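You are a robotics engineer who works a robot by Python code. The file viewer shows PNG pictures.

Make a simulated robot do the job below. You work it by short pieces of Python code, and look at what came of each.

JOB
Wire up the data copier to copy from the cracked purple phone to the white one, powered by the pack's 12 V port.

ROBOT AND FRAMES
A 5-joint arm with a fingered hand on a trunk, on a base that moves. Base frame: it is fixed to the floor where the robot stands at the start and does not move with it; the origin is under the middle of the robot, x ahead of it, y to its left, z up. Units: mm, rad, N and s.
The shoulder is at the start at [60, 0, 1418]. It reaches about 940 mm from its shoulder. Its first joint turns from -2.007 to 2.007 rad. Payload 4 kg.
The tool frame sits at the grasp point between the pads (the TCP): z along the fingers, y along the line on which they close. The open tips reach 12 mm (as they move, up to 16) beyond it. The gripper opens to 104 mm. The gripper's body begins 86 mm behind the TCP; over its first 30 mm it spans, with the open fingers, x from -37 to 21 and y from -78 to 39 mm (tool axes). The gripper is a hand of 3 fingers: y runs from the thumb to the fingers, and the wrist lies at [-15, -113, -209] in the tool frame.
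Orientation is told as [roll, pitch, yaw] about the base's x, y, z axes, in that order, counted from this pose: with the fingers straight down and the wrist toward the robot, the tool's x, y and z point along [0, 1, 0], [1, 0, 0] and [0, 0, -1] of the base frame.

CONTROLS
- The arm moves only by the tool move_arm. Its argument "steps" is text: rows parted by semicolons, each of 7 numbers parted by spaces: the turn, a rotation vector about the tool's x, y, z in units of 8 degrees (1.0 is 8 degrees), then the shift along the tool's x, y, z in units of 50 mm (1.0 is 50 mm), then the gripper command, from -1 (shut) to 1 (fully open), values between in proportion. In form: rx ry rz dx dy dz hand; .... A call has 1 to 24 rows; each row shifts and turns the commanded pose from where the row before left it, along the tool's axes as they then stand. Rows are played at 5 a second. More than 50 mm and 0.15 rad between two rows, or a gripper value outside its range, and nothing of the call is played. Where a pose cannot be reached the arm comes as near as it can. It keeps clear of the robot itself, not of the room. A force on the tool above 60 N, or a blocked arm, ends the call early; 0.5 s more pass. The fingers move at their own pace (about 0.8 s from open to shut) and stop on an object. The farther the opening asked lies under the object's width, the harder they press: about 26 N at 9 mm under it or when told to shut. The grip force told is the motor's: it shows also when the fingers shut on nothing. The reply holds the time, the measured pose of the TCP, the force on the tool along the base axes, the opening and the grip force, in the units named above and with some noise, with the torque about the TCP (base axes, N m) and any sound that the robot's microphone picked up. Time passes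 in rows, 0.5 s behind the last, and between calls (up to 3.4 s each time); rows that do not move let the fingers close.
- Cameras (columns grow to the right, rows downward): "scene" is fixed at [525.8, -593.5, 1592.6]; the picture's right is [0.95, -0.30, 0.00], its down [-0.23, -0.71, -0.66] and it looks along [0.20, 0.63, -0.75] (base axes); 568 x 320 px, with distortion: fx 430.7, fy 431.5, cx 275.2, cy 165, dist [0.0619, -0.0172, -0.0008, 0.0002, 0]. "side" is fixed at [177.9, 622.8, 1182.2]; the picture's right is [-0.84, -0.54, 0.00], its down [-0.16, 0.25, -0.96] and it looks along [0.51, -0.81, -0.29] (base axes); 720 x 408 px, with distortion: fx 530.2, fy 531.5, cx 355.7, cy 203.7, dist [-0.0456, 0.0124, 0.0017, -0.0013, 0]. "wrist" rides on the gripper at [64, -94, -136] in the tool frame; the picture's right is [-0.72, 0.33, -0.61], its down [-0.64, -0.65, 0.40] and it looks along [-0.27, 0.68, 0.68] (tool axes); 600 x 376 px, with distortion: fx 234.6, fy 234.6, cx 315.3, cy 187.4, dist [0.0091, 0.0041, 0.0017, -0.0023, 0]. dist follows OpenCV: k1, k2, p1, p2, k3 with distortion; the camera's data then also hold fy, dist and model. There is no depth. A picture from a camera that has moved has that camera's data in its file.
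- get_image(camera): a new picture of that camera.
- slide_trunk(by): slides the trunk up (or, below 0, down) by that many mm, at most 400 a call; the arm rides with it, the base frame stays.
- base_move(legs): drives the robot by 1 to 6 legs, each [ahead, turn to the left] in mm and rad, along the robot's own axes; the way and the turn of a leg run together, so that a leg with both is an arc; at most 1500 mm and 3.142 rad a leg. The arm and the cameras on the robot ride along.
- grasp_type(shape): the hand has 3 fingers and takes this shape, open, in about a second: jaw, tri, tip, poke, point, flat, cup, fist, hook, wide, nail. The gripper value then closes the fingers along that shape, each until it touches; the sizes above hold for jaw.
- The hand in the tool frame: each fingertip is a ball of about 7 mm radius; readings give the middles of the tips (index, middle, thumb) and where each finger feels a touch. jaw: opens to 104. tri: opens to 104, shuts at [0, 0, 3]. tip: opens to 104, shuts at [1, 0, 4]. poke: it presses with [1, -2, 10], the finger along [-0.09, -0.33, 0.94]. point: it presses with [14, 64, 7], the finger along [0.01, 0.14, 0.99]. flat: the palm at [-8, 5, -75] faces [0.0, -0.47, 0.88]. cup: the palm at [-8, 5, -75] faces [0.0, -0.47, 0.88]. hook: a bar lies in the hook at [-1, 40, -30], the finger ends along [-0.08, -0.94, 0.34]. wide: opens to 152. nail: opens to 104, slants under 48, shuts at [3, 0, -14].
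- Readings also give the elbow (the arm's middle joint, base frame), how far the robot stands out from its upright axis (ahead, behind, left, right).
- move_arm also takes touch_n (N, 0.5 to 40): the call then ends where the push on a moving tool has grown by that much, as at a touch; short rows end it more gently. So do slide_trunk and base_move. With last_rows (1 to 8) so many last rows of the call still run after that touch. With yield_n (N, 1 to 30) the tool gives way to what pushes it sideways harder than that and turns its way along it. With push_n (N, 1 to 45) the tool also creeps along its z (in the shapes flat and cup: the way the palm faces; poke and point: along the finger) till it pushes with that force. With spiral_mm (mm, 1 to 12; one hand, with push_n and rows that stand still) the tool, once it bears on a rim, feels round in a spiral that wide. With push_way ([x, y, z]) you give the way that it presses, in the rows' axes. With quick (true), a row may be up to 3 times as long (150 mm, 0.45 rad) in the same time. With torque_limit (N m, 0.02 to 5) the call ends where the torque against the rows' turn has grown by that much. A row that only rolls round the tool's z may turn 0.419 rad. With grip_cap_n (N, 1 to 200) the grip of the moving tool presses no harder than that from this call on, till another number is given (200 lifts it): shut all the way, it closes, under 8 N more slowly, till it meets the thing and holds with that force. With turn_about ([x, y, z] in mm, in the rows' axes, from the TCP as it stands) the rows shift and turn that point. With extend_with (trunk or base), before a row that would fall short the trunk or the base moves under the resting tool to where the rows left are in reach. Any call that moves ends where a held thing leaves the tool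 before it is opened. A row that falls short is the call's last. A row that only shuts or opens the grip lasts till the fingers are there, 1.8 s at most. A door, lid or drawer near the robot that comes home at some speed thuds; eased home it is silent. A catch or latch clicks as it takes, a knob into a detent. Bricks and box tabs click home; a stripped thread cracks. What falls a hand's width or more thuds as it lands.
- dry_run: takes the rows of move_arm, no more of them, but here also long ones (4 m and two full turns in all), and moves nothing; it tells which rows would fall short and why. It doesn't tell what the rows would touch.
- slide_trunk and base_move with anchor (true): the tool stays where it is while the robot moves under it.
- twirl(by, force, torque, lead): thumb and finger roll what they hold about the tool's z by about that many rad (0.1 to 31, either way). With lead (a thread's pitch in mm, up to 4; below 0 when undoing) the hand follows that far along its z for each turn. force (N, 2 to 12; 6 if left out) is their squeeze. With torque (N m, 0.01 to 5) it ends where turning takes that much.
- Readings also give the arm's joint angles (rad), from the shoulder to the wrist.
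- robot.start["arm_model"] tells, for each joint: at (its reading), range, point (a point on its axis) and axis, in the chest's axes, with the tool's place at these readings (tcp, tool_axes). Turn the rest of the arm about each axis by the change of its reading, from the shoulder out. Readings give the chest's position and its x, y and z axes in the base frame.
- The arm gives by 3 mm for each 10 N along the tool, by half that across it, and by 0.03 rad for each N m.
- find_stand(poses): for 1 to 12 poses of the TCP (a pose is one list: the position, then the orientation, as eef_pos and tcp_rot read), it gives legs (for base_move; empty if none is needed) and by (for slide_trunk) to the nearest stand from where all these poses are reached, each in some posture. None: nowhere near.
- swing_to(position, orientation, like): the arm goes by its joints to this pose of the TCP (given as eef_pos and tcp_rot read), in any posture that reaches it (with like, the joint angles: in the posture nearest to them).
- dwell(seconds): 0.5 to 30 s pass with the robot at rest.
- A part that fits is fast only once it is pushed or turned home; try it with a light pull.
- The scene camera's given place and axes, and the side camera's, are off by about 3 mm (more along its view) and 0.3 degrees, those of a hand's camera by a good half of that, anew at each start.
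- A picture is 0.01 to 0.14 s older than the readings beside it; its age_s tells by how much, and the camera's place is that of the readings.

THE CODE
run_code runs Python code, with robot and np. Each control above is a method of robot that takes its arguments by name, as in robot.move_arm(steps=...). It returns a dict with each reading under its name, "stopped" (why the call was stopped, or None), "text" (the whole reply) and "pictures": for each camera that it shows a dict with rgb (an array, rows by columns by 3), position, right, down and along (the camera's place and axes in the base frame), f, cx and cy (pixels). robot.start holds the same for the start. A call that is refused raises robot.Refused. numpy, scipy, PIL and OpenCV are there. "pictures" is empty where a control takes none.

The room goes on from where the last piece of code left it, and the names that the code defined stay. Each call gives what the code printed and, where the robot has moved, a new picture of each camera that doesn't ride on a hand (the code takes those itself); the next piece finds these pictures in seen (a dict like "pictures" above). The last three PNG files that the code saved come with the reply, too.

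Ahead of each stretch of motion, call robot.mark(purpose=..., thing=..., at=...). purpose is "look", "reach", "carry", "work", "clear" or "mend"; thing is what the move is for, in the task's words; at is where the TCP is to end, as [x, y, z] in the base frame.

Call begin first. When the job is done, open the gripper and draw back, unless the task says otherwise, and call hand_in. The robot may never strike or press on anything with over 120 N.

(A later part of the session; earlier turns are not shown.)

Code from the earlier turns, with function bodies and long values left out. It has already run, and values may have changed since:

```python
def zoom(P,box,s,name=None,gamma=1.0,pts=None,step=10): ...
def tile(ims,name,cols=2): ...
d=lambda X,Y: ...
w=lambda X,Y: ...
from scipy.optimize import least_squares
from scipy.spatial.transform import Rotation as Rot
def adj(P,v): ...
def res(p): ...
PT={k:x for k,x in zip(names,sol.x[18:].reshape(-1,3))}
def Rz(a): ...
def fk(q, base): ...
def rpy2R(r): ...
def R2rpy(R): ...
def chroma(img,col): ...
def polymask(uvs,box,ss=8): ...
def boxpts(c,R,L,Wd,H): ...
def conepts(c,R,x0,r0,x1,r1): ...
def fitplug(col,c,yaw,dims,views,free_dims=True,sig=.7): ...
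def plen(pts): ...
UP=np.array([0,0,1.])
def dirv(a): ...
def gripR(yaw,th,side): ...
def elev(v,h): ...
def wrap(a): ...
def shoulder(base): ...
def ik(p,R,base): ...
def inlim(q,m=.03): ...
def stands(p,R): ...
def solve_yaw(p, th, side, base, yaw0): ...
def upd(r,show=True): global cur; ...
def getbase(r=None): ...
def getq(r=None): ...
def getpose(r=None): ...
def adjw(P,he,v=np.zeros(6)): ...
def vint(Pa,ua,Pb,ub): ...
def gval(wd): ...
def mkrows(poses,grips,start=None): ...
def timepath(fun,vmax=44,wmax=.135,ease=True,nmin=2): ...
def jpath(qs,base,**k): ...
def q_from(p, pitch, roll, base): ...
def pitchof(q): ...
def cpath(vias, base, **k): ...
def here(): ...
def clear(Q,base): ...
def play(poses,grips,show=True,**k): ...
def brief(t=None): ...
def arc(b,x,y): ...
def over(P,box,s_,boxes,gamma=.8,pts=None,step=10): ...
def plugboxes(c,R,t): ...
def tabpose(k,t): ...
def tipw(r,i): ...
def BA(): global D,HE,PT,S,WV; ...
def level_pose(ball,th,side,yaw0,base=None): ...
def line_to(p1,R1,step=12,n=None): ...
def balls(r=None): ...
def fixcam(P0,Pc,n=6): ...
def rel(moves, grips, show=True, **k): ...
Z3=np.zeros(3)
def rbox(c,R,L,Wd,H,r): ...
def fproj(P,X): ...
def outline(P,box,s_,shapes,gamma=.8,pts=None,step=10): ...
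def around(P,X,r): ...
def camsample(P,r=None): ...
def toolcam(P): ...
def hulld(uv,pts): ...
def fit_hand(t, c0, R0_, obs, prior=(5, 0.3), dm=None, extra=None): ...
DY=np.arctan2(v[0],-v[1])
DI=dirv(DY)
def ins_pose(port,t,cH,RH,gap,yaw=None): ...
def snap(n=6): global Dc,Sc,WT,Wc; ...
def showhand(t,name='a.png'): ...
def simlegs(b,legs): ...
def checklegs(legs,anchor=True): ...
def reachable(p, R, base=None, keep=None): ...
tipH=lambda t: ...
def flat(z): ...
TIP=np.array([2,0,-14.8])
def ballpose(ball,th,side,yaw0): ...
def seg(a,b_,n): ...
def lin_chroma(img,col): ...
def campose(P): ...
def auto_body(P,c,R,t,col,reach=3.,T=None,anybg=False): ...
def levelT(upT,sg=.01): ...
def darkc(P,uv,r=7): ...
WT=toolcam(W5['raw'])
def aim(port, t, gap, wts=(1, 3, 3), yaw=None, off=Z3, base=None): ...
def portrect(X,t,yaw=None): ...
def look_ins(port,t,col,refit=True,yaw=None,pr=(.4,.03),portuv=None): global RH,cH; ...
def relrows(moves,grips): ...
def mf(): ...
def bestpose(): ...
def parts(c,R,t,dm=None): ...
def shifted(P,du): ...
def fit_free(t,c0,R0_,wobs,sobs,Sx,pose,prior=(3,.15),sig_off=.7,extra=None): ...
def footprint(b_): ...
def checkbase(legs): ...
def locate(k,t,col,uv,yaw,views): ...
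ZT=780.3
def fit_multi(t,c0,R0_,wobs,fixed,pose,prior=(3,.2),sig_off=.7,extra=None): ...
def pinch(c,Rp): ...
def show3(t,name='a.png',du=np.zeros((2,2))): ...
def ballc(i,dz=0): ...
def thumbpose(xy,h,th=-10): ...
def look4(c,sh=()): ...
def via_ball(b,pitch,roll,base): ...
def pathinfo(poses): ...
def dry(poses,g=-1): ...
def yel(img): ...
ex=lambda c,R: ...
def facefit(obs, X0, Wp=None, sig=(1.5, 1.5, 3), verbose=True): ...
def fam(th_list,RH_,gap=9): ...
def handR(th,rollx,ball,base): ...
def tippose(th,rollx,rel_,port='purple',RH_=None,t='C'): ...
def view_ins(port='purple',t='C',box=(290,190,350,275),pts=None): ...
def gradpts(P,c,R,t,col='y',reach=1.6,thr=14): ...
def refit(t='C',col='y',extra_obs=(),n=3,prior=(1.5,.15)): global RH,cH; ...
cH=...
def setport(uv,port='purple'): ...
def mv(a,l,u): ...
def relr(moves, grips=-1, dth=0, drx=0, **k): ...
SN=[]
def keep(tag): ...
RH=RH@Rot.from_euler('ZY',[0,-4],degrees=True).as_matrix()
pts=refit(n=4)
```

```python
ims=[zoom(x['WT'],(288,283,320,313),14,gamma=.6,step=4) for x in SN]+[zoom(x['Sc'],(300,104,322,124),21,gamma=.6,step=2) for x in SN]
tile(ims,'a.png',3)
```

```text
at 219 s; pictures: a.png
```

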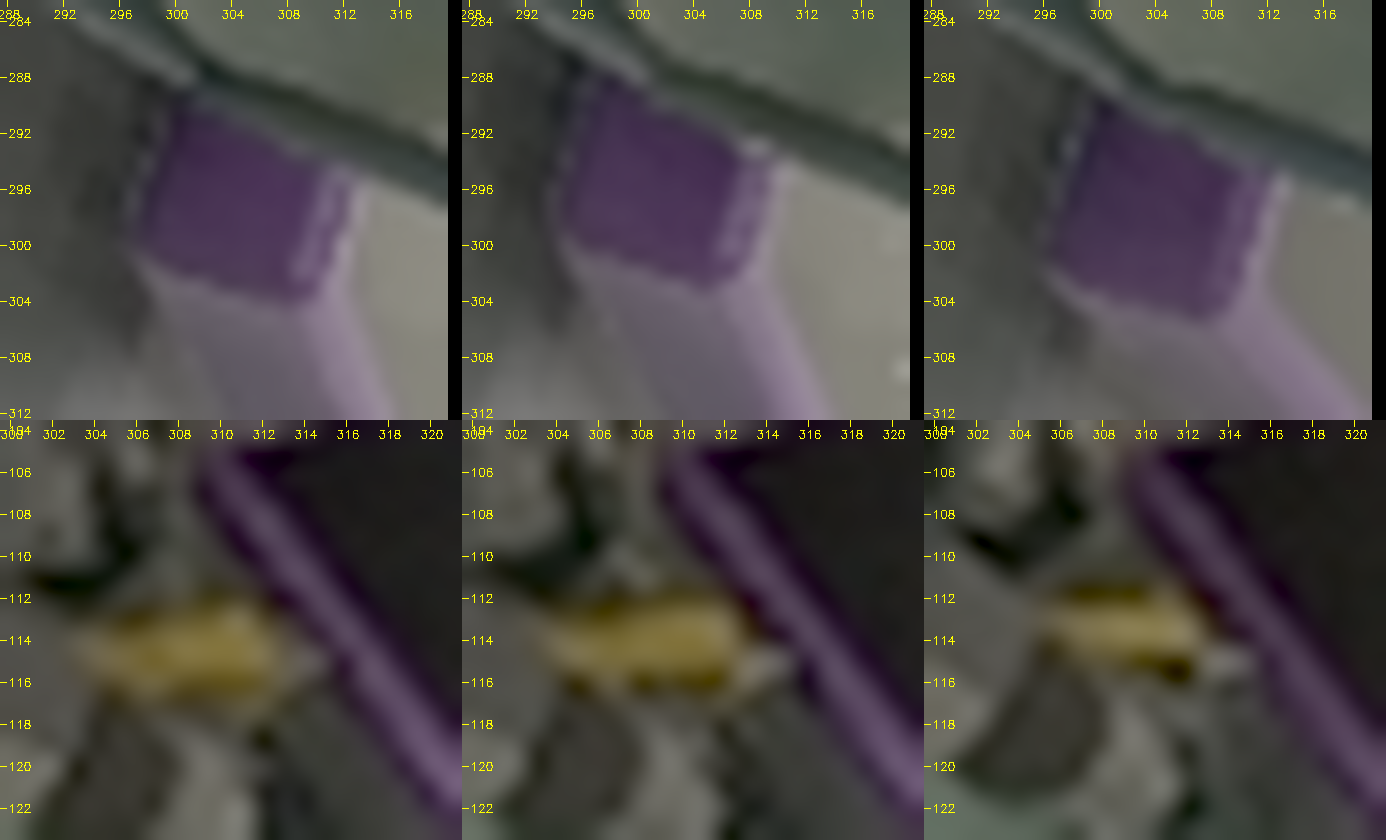

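```python
def tiprel(x,bot,top,along,W_=72.7):
    p,R=getpose(x['cur']); tp=x['cH']+x['RH']@[19.3,0,0]; M=R.T@Rz(DY)
    def f(v):
        X=tp-M@[along,v[0],v[1]]; return np.r_[fproj(x['WT'],np.array([X+M@[0,-W_/2,-v[2]/2],X+M@[0,-W_/2,v[2]/2]])).ravel()-np.r_[bot,top]]
    so=least_squares(f,[0,0,9.8]); return so.x.round(2),np.abs(so.fun).max().round(2)
for x,b_,t_ in zip(SN,[(296.6,301.3),(294.2,300.2),(295.9,302.3)],[(310.2,305.0),(307.6,303.8),(309.4,306.1)]):
    print(x['tag'],[tiprel(x,b_,t_,a) for a in(-2,0,2)])
```

```text
p10 [(array([-1.22,  0.19,  9.05]), np.float64(0.28)), (array([-0.86, -0.19,  8.94]), np.float64(0.28)), (array([-0.5 , -0.58,  8.83]), np.float64(0.28))]
p0 [(array([-2.39, -0.02,  9.  ]), np.float64(0.29)), (array([-2.03, -0.43,  8.89]), np.float64(0.29)), (array([-1.67, -0.84,  8.78]), np.float64(0.29))]
c1 [(array([-1.87,  0.43,  9.29]), np.float64(0.09)), (array([-1.59, -0.15,  9.17]), np.float64(0.09)), (array([-1.32, -0.74,  9.05]), np.float64(0.09))]
at 219 s; pictures: none, as the robot has not moved
```

```python
base=getbase(); robot.mark(purpose='mend',thing='yellow cable USB-C plug',at=[815,128,783])
h=here(); b0=balls(); p0,R0h=getpose()
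Pa=reachable(p0+[-4,1,-1.5],R0h,keep=TIP)[:2]; Pb=reachable(p0+[-12,2,-2],R0h,keep=TIP)[:2]
qb,_=ik(*Pb,base)
P2=ballpose([832,172,ZT+38],np.radians(47),1,0); q2_,_=ik(*P2,base)
P3=ballpose([808,131,ZT+19],np.radians(54),1,0); q3_,_=ik(*P3,base)
P4=ballpose([806,128,ZT+10.5],np.radians(56),1,0); q4_,_=ik(*P4,base)
poses,Q=cpath([(Pb[0],pitchof(qb),qb[4]),(P2[0],pitchof(q2_),q2_[4]),(P3[0],pitchof(q3_),q3_[4]),(P4[0],pitchof(q4_),q4_[4])],base,vmax=13,wmax=.05)
poses=[Pa,Pb]+poses
if dry(poses):
    play(poses+[poses[-1]],-1)
    snap(10); print(balls()); look4(balls())
```

```text
dry ok
t 221.8 stop: None pos [821.6, 131.2, 785.3] F [0.3, 0.1, -0.6] T [-0.02, 0.0, 0.01] open 5.9 grip 8.3 tips [[2.7, 8.8, -13.3], [-9.3, -1.8, -58.0], [1.3, -13.8, -15.0]] q [-1.72  1.07  1.63 -0.67 -1.18] chest [267.8, -286.2, 1092.5]
   touch : [[2.9, 5.0, -13.1], None, [0.9, -8.0, -12.4]]
   joints allow a turn about the tool's z of : [0.0, 0.0]
   stops so far : 1
   err [2.22 2.77 1.12] [ 0.05  0.25 -0.18]
[808.86 128.32 791.61]
at 222 s; pictures: scene, side, a.png
```

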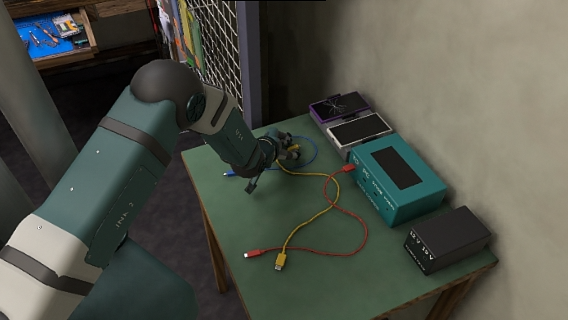

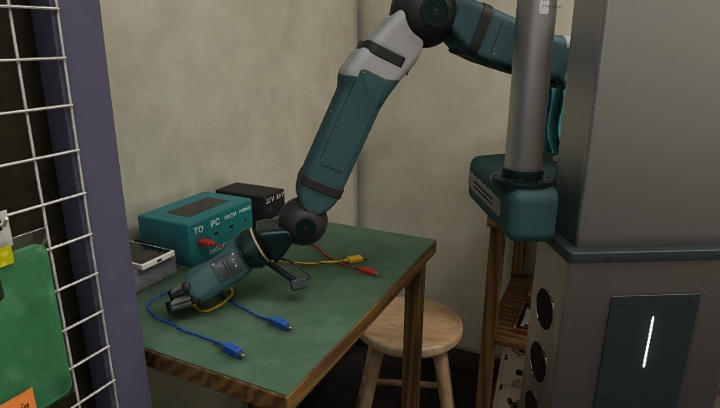

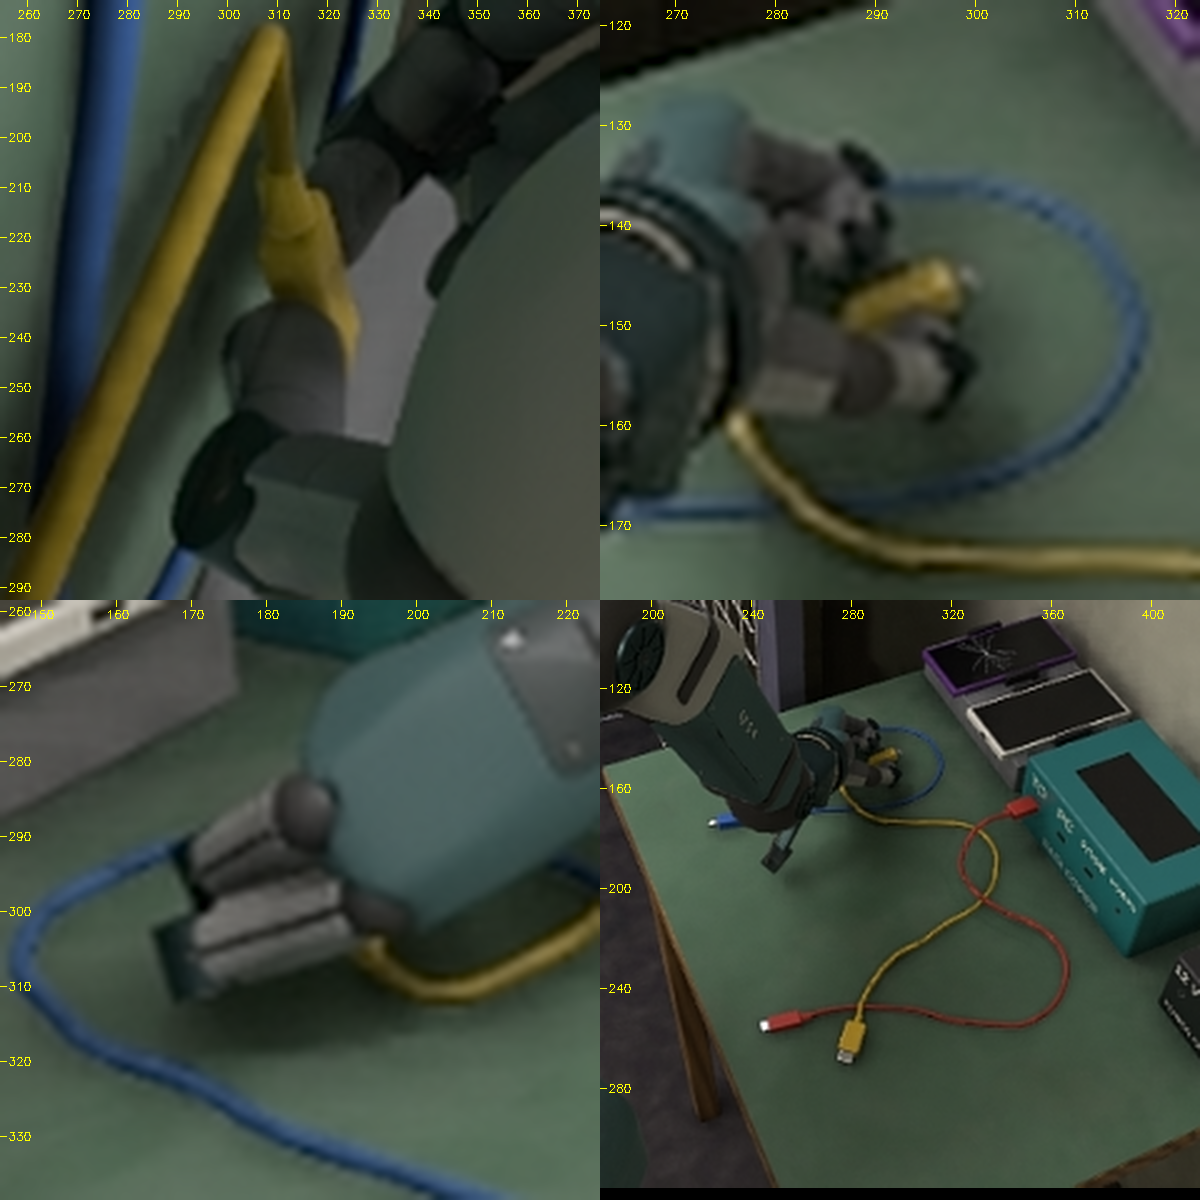

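```python
b=balls(); p,R=getpose(); b=p+R@TIP
ps=[ballpose(b+[0,0,-1.2],np.radians(56),1,0)]*2+[ballpose(b+[dx,-1.5,-1.5],np.radians(th),1,0) for dx,th in [(-1,56.5),(-3,57),(-5,57.5)]]
play(ps+[ps[-1]],[gval(18),gval(22),gval(23),gval(23),gval(23),gval(23)])
snap(16); print(balls()); look4(balls())
```

```text
t 224.0 stop: None pos [815.2, 129.3, 783.6] F [-0.7, -0.5, 0.9] T [-0.01, -0.01, 0.02] open 23.8 grip 0.1 tips [[2.7, 18.3, -14.4], [-9.0, -4.9, -47.1], [1.9, -18.8, -14.8]] q [-1.73  1.08  1.66 -0.72 -1.21] chest [267.7, -286.3, 1092.4]
   joints allow a turn about the tool's z of : [0.0, 0.0]
   stops so far : 1
   err [-1.59 -0.62 -0.61] [ 0.   -0.08 -0.09]
[801.67 128.45 789.49]
at 224 s; pictures: scene, side, a.png
```

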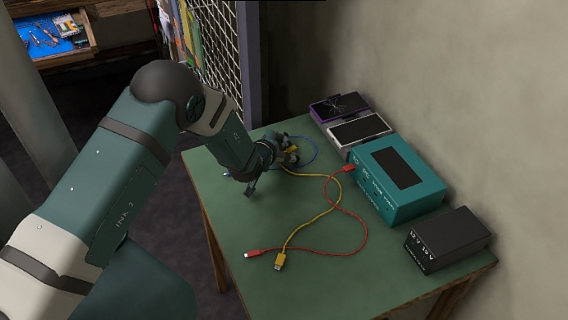

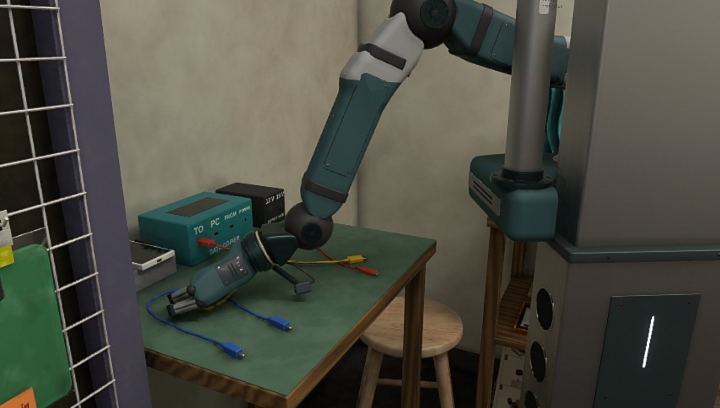

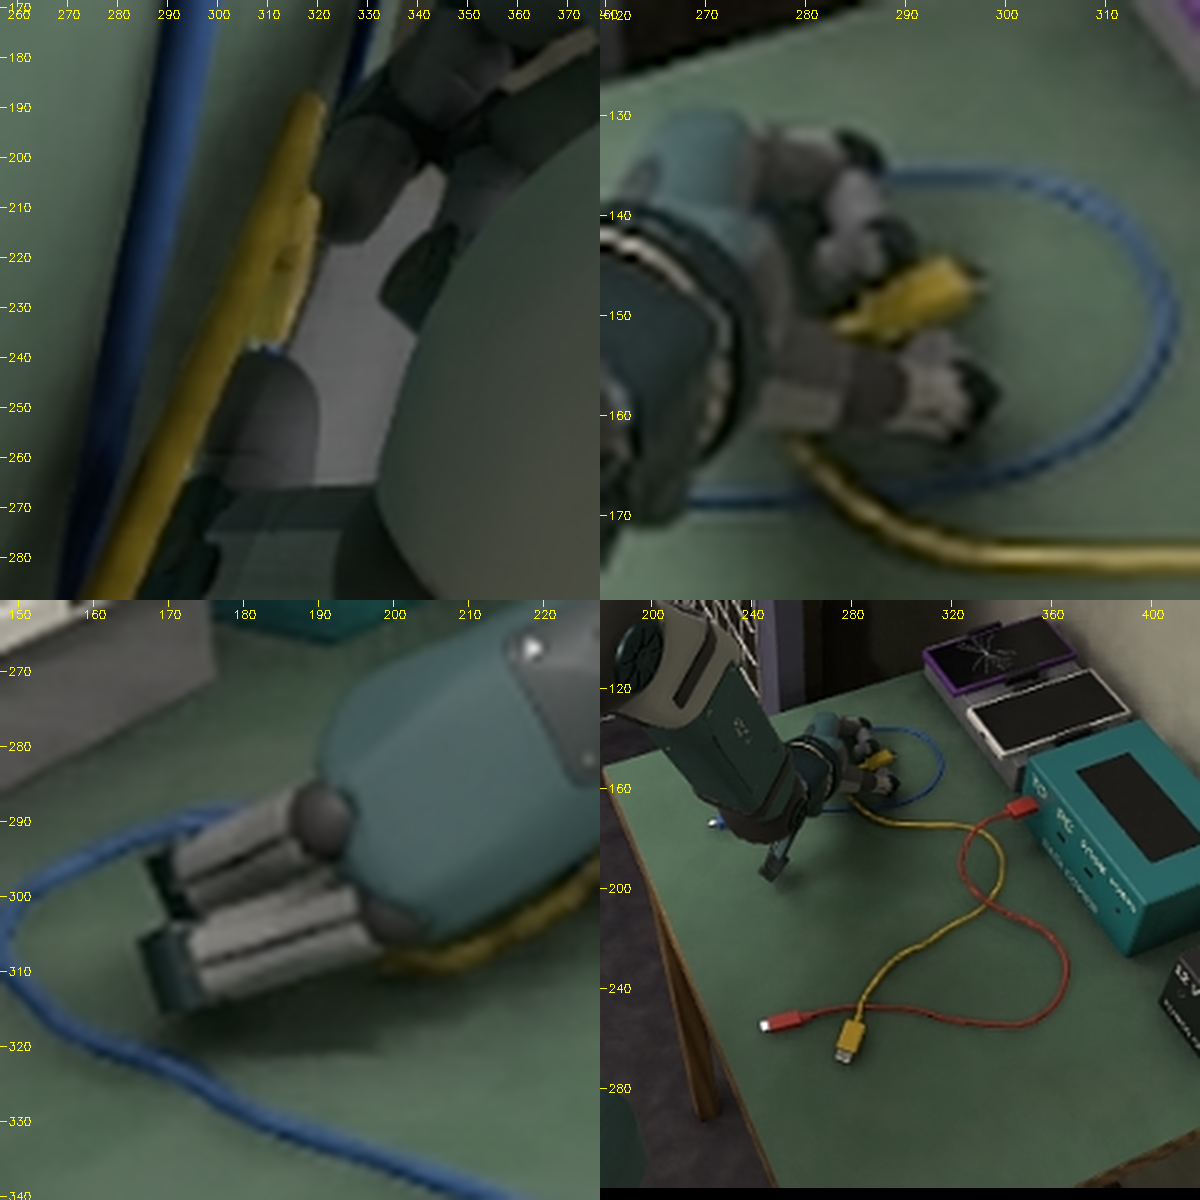

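```python
snap(24)
cY,yawY=locate('yC','C','y',(291.5,147.8),10,[Sc])
Ry=Rz(yawY); print(Ry.T@(tipw(cur,2)-cY),Ry.T@(tipw(cur,0)-cY))
sh=list(parts(cY,Ry,'C'))+[ballc(0),ballc(2)]
tile([outline(Wc,around(Wc,cY,35),9,sh[:3],gamma=.6),outline(Sc,around(Sc,cY,15),21,sh,gamma=.6,step=4)],'a.png',2)
```

```text
fit [0.43 3.9  0.01] [  0.     0.   -10.49] sd [0.82 0.99 0.15] [0.17 0.17 7.87] rms 0.48
fit [ 0.41  0.28 -0.  ] [-0.   -0.   -9.26] sd [0.85 0.96 0.15] [0.17 0.17 7.28] rms 0.39
fit [-0.25 -0.03 -0.  ] [-0.   -0.    8.46] sd [0.82 0.89 0.15] [0.17 0.17 6.28] rms 0.27
yC [807.62 137.45 783.8 ] -1.284726661301604 [10]
[ -4.47 -27.64   6.13] [-7.03  9.37  5.24]
at 224 s; pictures: a.png
```

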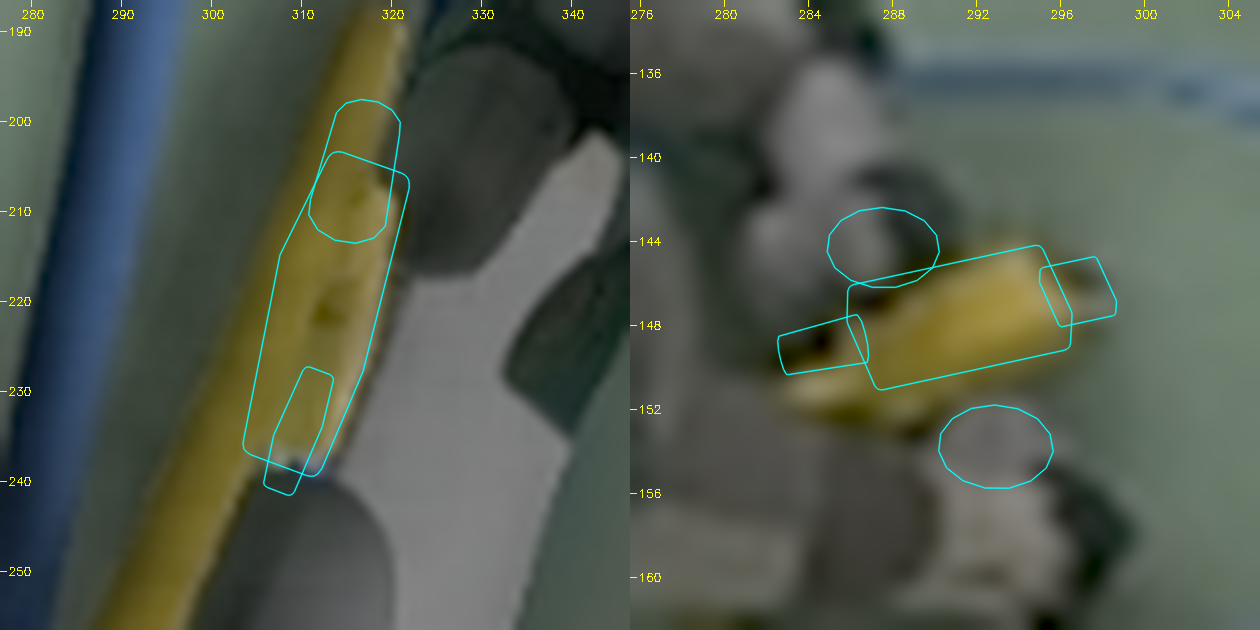

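```python
p,R=getpose(); T=(p,R)
c_=R.T@(np.array([806,133.5,783.8])-p); R_=R.T@Rz(np.radians(12))
flatT=lambda c,R2:[((p+R@c)[2]-783.8)/.8,(R@R2)[2,0]/.005,(R@R2)[2,1]/.005]
for it in range(4):
    pts=[u for u in gradpts(WT,c_,R_,'C',reach=2.5) if u[0]>311 and u[0]>317-(u[1]-207)*.2]
    off=np.array([0,1.5,0])
    ob=[(WT,None,0,pts,.5),(Sc,(p+off,R),(-22.8,0,0),np.array([283.0,151.2]),.5),(Sc,(p+off,R),(0,0,0),np.array([291.3,148.2]),.5),(Sc,(p+off,R),(17,0,0),np.array([297.2,145.9]),.5)]
    c_,R_=fit_hand('C',c_,R_,ob,prior=(3,.2),extra=flatT)
cY=p+R@c_; yawY=np.arctan2((R@R_)[1,0],(R@R_)[0,0]); Ry=Rz(yawY); print(cY,np.degrees(yawY),Ry.T@(tipw(cur,2)-cY),Ry.T@(tipw(cur,0)-cY))
tile([outline(WT,around(WT,c_,35),9,parts(c_,R_,'C'),gamma=.6,pts=pts),outline(Sc,around(Sc,cY,15),21,parts(cY+off,Ry,'C'),gamma=.6,step=4)],'a.png',2)
```

```text
fit [-1.28  0.47 -0.53] [ 0.06  0.02 -2.33] sd [0.37 0.79 0.68] [0.28 0.27 2.62] rms 0.56
fit [ 0.24  0.79 -0.2 ] [-0.05 -0.15 -1.68] sd [0.35 0.71 0.68] [0.28 0.26 2.6 ] rms 0.61
fit [-0.02 -0.04  0.04] [-0.   -0.01  0.33] sd [0.35 0.71 0.67] [0.28 0.26 2.52] rms 0.6
fit [-0.02 -0.08 -0.  ] [0.01 0.03 0.02] sd [0.35 0.72 0.67] [0.28 0.26 2.52] rms 0.59
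[805.94 134.64 785.09] 8.348139274947684 [ -6.97 -23.96   4.84] [-3.3  12.96  3.95]
at 224 s; pictures: a.png
```

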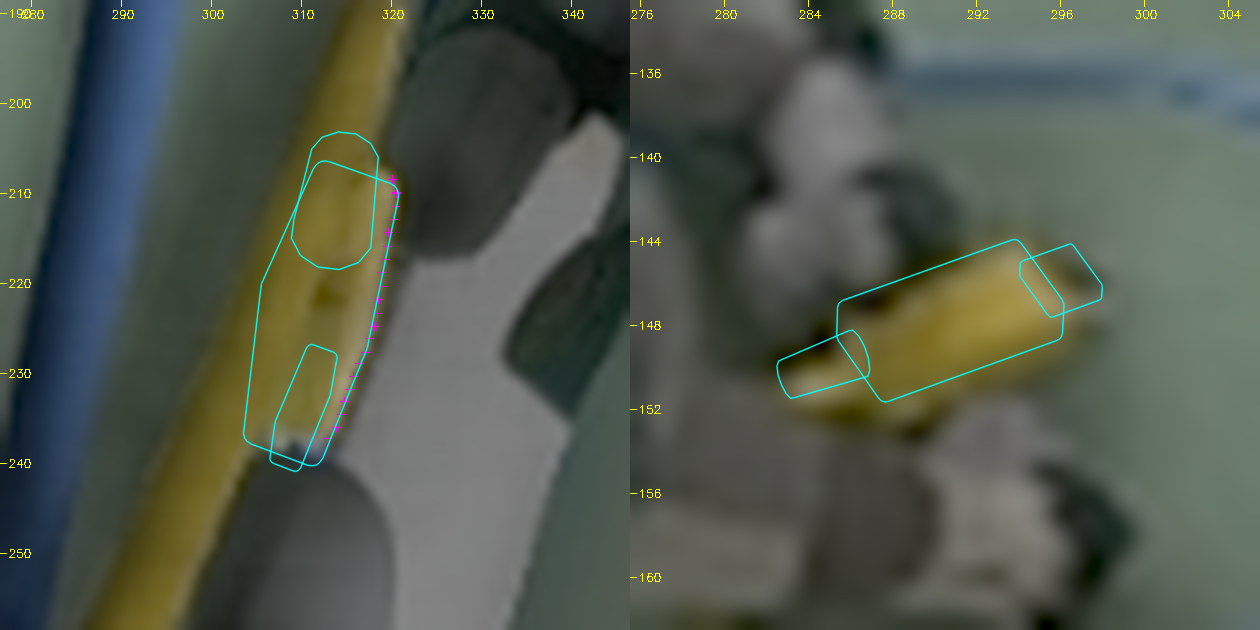

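```python
p,R=getpose(); b=p+R@TIP; tg=cY+Ry@[-7.5,-1,0]; tg[2]=b[2]+.3
ps=[ballpose(b+(tg-b)*f,np.radians(57.5),1,0) for f in (.5,1,1)]
play(ps,gval(23),show=False)
rel([Z3]*3,gval(23),push_n=3,push_way=-UP)
rel([Z3]*6,-1,push_n=3,push_way=-UP,grip_cap_n=6)
snap(16); print(balls()); look4(balls())
```

```text
t 226.2 stop: None pos [813.3, 132.8, 782.6] F [0.4, -0.1, 0.5] T [-0.02, 0.01, 0.0] open 23.8 grip 0.1 tips [[2.7, 18.3, -14.4], [-9.0, -4.9, -47.1], [1.9, -18.8, -14.8]] q [-1.74  1.08  1.65 -0.72 -1.21] chest [267.7, -286.3, 1092.5]
   mean force : [-0.02, -0.14, 0.26]
   touch : [None, None, [8.1, -13.8, -7.2]]
   joints allow a turn about the tool's z of : [0.0, 0.0]
   stops so far : 1
t 228.6 stop: None pos [813.4, 133.9, 783.1] F [1.0, 0.2, 4.5] T [0.02, 0.04, 0.01] open 8.9 grip 5.7 tips [[3.5, 11.4, -13.2], [-8.8, -4.4, -58.2], [3.8, -13.0, -16.2]] q [-1.74  1.08  1.65 -0.72 -1.21] chest [267.5, -286.5, 1092.4]
   mean force : [0.25, 0.75, 3.23]
   touch : [[2.6, 5.9, -8.8], None, [4.1, -7.8, -13.6]]
   joints allow a turn about the tool's z of : [0.0, 0.0]
   stops so far : 1
[799.1  132.32 787.9 ]
at 229 s; pictures: scene, side, a.png
```

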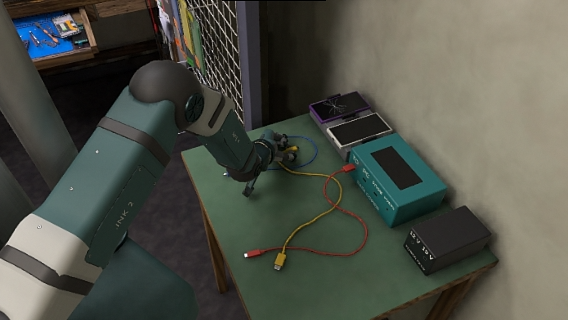

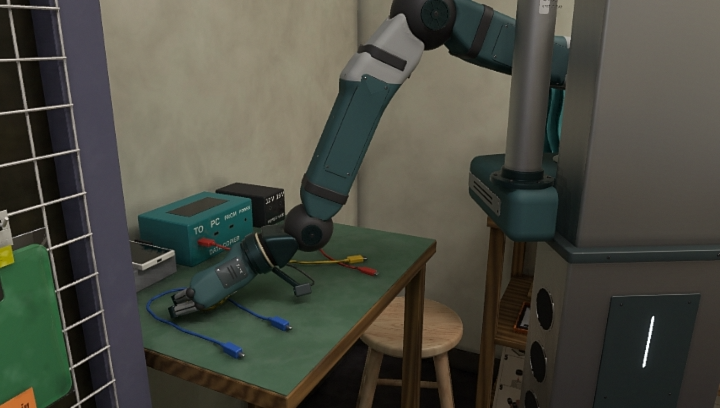

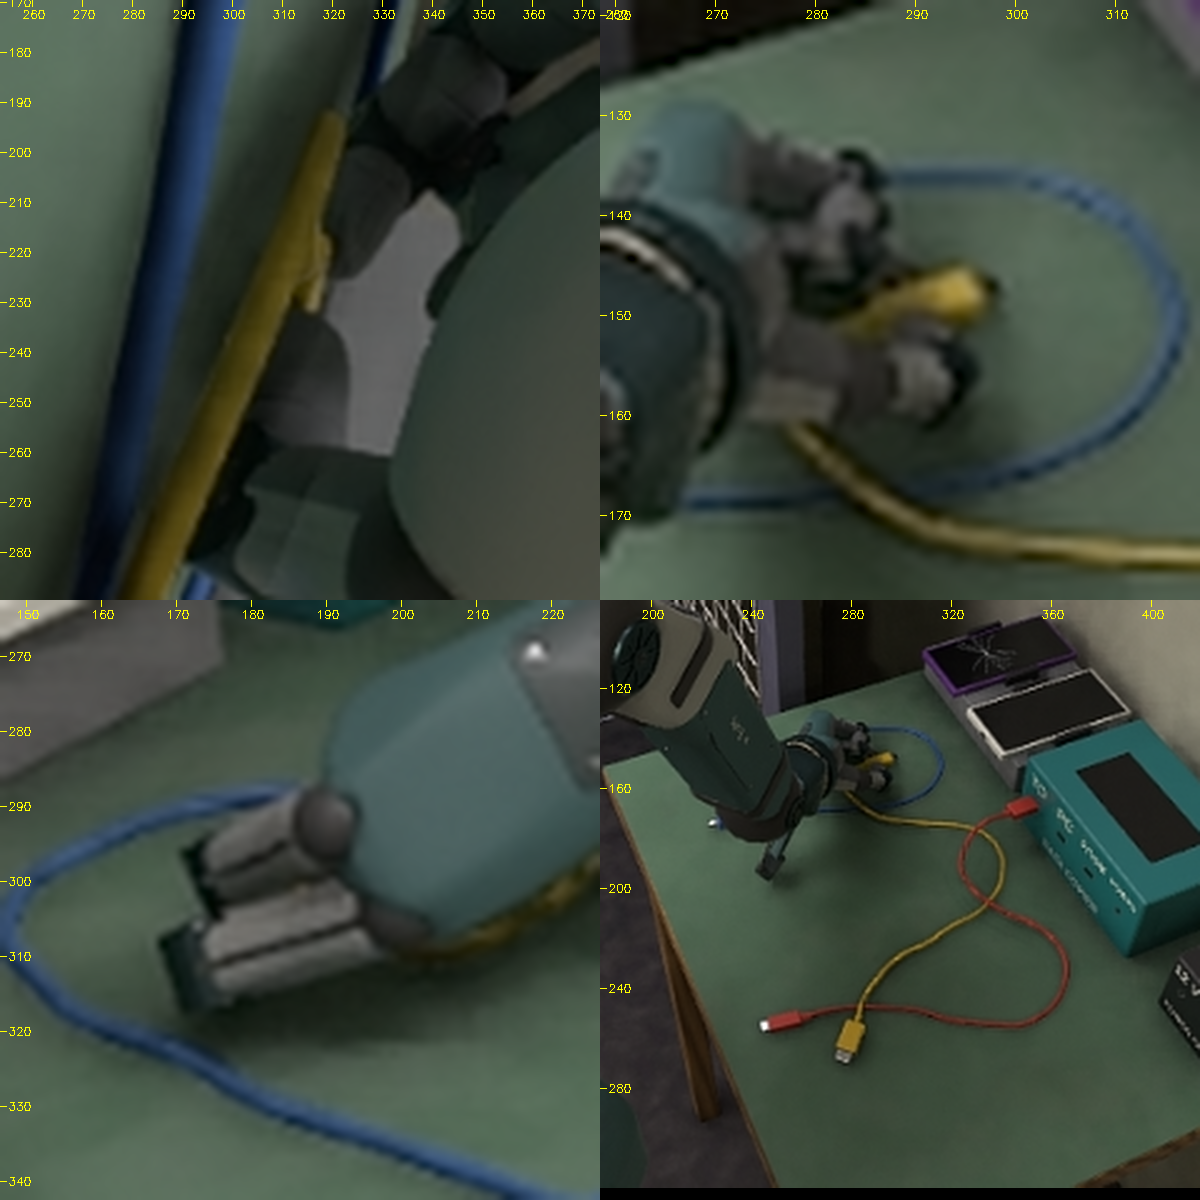

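```python
keep('flat')
robot.mark(purpose='carry',thing='yellow cable USB-C plug',at=[866,193,820])
rel([Z3,[0,0,2],[0,0,4],[0,0,6],[0,0,6]],-1,grip_cap_n=10)
snap(24); keep('lift')
x=SN[-2]
tile([zoom(x['WT'],(285,185,345,265),8,gamma=.6),zoom(x['Sc'],(278,136,304,160),24,gamma=.6,step=2),zoom(WT,(285,185,345,265),8,gamma=.6),zoom(Sc,(278,131,304,155),24,gamma=.6,step=2)],'a.png',2)
```

```text
t 230.0 stop: None pos [811.4, 134.3, 799.0] F [-1.3, -0.1, -0.3] T [-0.03, 0.02, -0.02] open 6.9 grip 4.2 tips [[3.2, 9.7, -13.2], [-9.6, -2.5, -57.4], [2.3, -13.6, -14.3]] q [-1.74  1.04  1.68 -0.7  -1.21] chest [267.7, -286.2, 1092.4]
   touch : [[2.0, 4.7, -10.4], None, [2.8, -8.1, -13.9]]
   joints allow a turn about the tool's z of : [0.0, 0.0]
   stops so far : 1
at 230 s; pictures: scene, side, a.png
```

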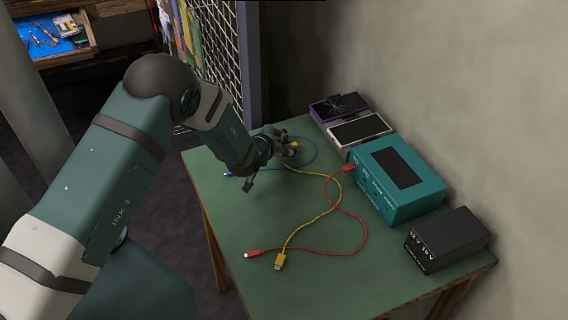

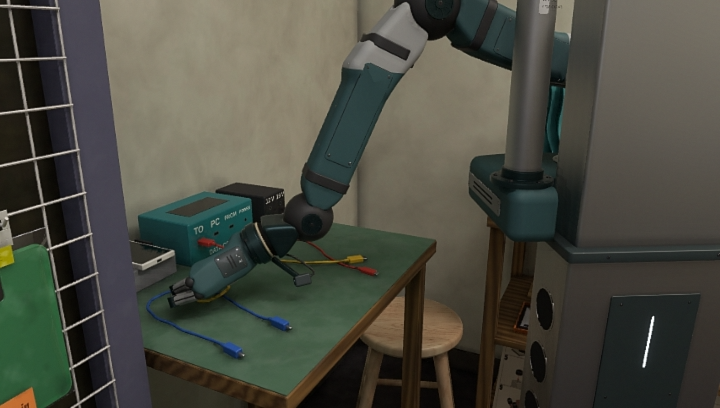

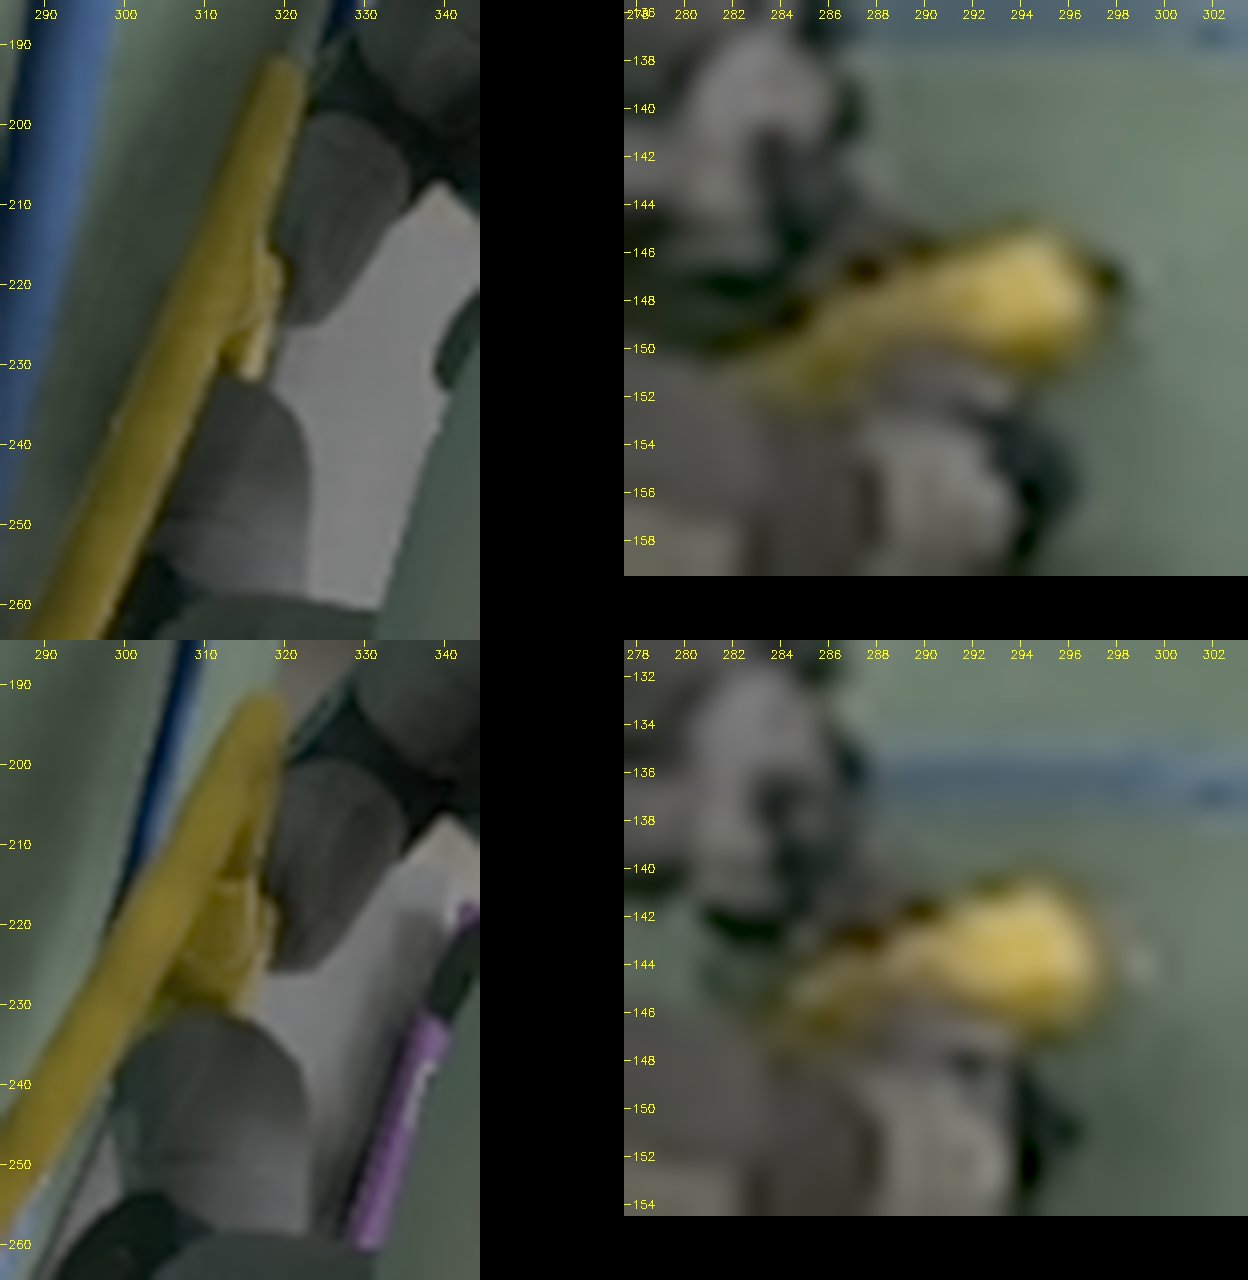

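```python
def enh(P,box,s_,lo=20,hi=130):
    Q_=dict(P); Q_['f32']=np.clip((P['f32']-lo)/(hi-lo)*255,0,255); return zoom(Q_,box,s_,gamma=.9,step=2)
tile([enh(SN[-2]['WT'],(298,203,326,237),24,10,110),enh(WT,(298,203,326,237),24,10,110)],'a.png',2)
```

```text
at 230 s; pictures: a.png
```

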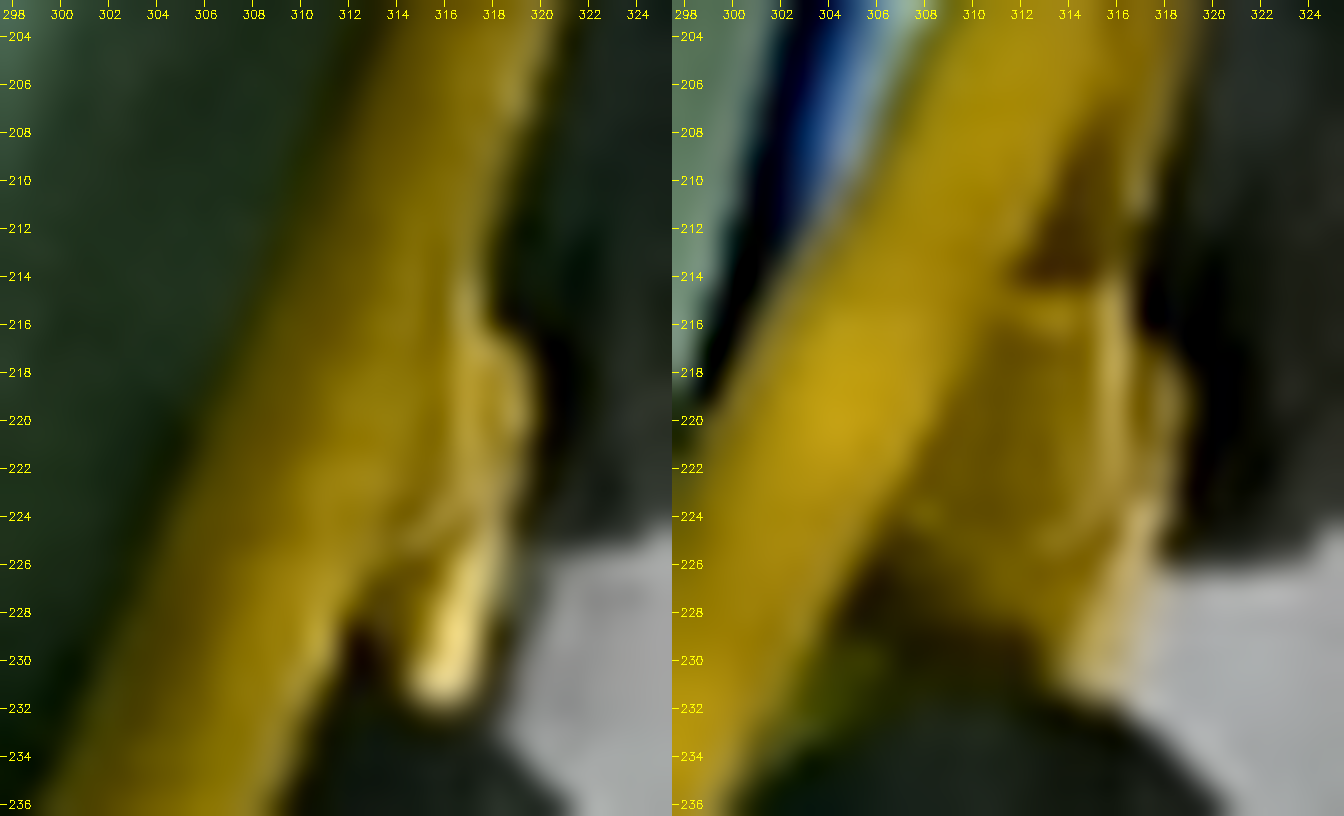

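```python
x=SN[-2]; p,R=getpose(x['cur']); off=np.array([0,1.5,0])
c_=R.T@(np.array([807,133.5,784.5])-p); R_=R.T@Rz(np.radians(3))
flatT=lambda c,R2:[((p+R@c)[2]-784.5)/1.,(R@R2)[2,0]/.01,(R@R2)[2,1]/.02,(R2[:,1]@(c-np.array([3.3,-1.,-11.5])))/.7]
ob=[(x['WT'],None,0,[(318.2,216.4),(319.6,217.6),(319.9,220),(319.2,224),(318.4,228),(317.5,231.5)],.4),(x['WT'],None,(-12.8,0,0),np.array([312.6,220.8]),.6),
    (x['Sc'],(p+off,R),(-22.8,0,0),np.array([283.0,151.2]),.8),(x['Sc'],(p+off,R),(8,0,0),np.array([294.2,148.0]),.5),(x['Sc'],(p+off,R),(17,0,0),np.array([297.6,147.3]),.7)]
for it in range(2): c_,R_=fit_hand('C',c_,R_,ob,prior=(3,.2),extra=flatT)
print(c_,np.degrees(Rot.from_matrix(R@R_).as_euler('ZYX')),R_.T@(TIP-c_))
im1=[outline(x['WT'],around(x['WT'],c_,30),10,parts(c_,R_,'C'),gamma=.6),outline(x['Sc'],(278,136,304,160),24,parts(p+off+R@c_,R@R_,'C'),gamma=.6,step=4)]
p,R=getpose()
ob=[(WT,None,0,[(317.8,216.8),(318.9,218.2),(319.1,220),(318.3,224),(317.6,228),(317,231)],.4),(WT,None,(-12.8,0,0),np.array([311.6,221.2]),.6),(WT,None,(-22.8,0,0),np.array([313,212.]),.8),
    (Sc,(p+off,R),(8,0,0),np.array([294.4,143.7]),.5),(Sc,(p+off,R),(17,0,0),np.array([298.3,143.4]),.7)]
cH,RH=fit_hand('C',c_,R_,ob,prior=(.8,.06))
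print(cH,np.degrees(Rot.from_matrix(R@RH).as_euler('ZYX')),RH.T@(TIP-cH))
tile(im1+[outline(WT,around(WT,cH,30),10,parts(cH,RH,'C'),gamma=.6),outline(Sc,(278,131,304,155),24,parts(p+off+R@cH,R@RH,'C'),gamma=.6,step=4)],'a.png',2)
```

```text
fit [-0.87 -1.59 -2.02] [ 0.83 -0.37 -6.48] sd [0.34 0.53 0.59] [1.1  0.54 3.1 ] rms 0.83
fit [ 0.04 -0.17 -0.11] [ 0.   -0.02 -0.64] sd [0.34 0.52 0.59] [1.1  0.55 3.1 ] rms 0.8
[ 1.44 -1.81 -8.3 ] [-4.13 -0.34  0.86] [-5.95  1.11  3.02]
fit [-0.06 -0.18  0.63] [ 1.18 -2.75 -0.11] sd [0.37 0.48 0.54] [2.65 1.2  1.9 ] rms 0.78
[ 1.38 -1.99 -7.67] [-4.31 -3.08  2.04] [-6.37  1.29  3.6 ]
at 230 s; pictures: a.png
```

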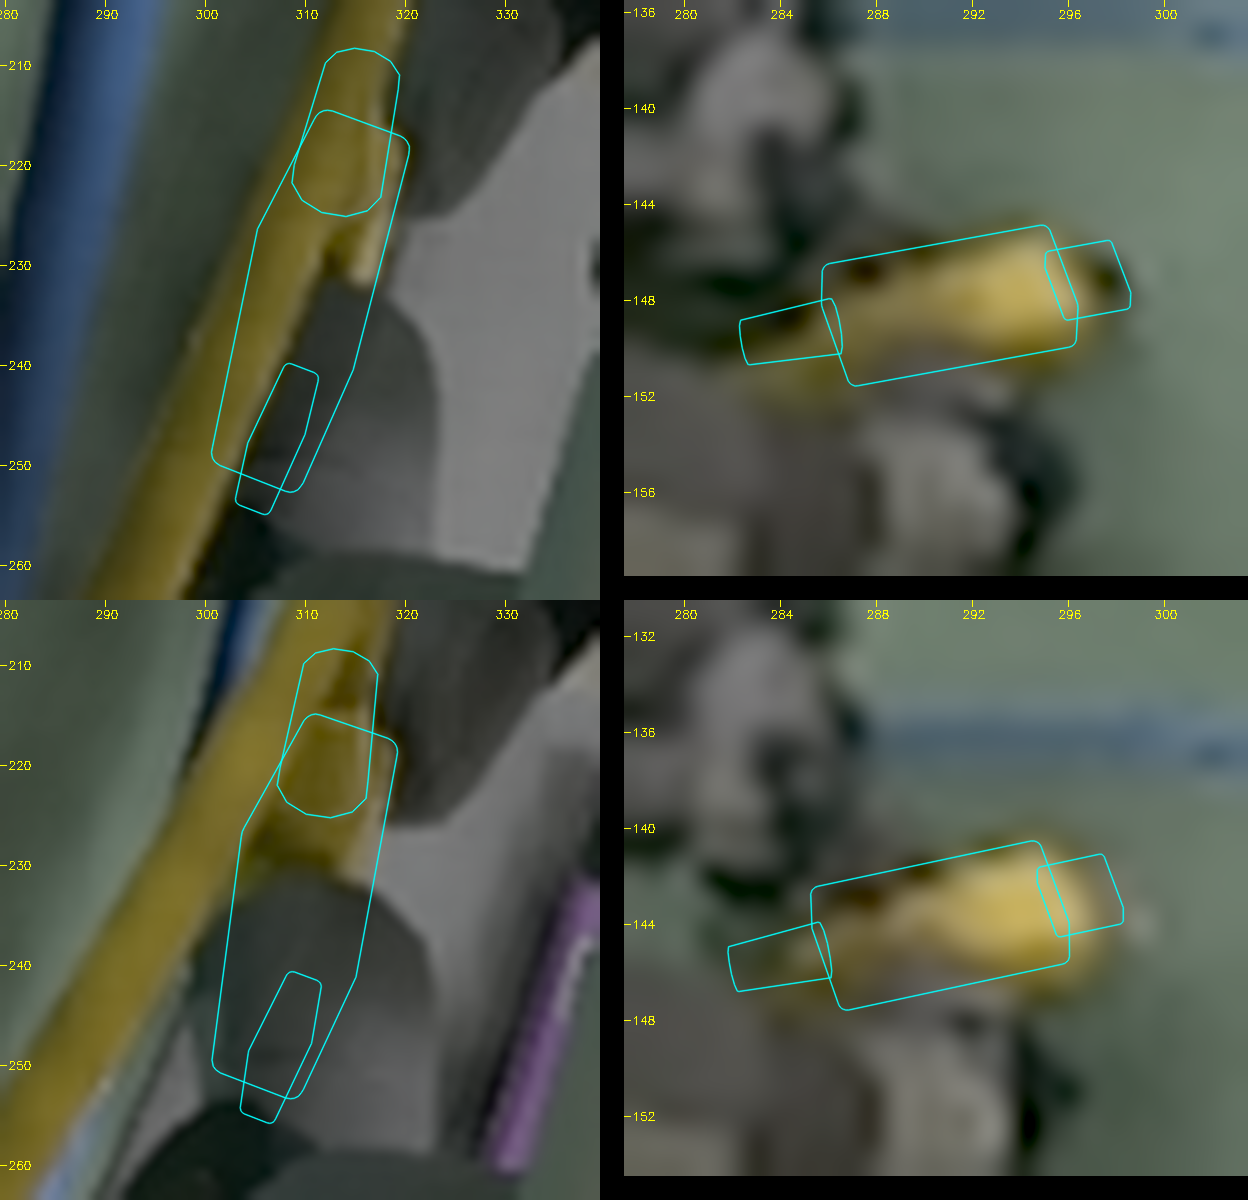

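```python
PT['purple']=PT['purple']+Rz(DY)@[-2.3,-1.2,1.5]; print(PT['purple'])
base=getbase()
Ph=tippose(57,-1.5,[-9,-1,0]); qh,_=ik(*Ph,base); print(Ph[0],qh,np.degrees(Rot.from_matrix(Rz(DY).T@Ph[1]@RH).as_euler('ZYX')))
P2=ballpose([828,168,ZT+43],np.radians(57),1,0); q2_,_=ik(*P2,base)
poses,Q=cpath([here(),(P2[0],pitchof(q2_),q2_[4]),(Ph[0],pitchof(qh),qh[4])],base,vmax=12,wmax=.05)
if dry(poses):
    play(poses+[poses[-1]]*2,-1,grip_cap_n=12)
    snap(30); keep('h2'); view_ins()
```

```text
[890.48 197.68 826.75]
[869.44 199.23 822.77] [-1.74  1.14  1.3  -0.41 -1.22] [-9.78 -2.7   0.48]
dry ok
t 232.3 stop: None pos [871.6, 199.7, 822.2] F [0.1, -0.3, -0.6] T [-0.03, 0.0, 0.0] open 7.2 grip 5.1 tips [[3.2, 9.7, -13.2], [-9.2, -1.1, -58.3], [2.3, -13.6, -14.3]] q [-1.74  1.14  1.29 -0.4  -1.22] chest [267.7, -286.2, 1092.4]
   mean force : [0.31, 0.04, -0.47]
   touch : [[1.8, 4.9, -10.7], None, [3.3, -7.9, -13.8]]
   joints allow a turn about the tool's z of : [0.0, 0.0]
   stops so far : 1
   err [ 2.16  0.47 -0.57] [ 0.01 -0.07 -0.07]
plug ypr [-9.8 -2.8  0.5] tip [-6.8 -0.8 -0.6]
at 232 s; pictures: scene, side, a.png, b.png
```

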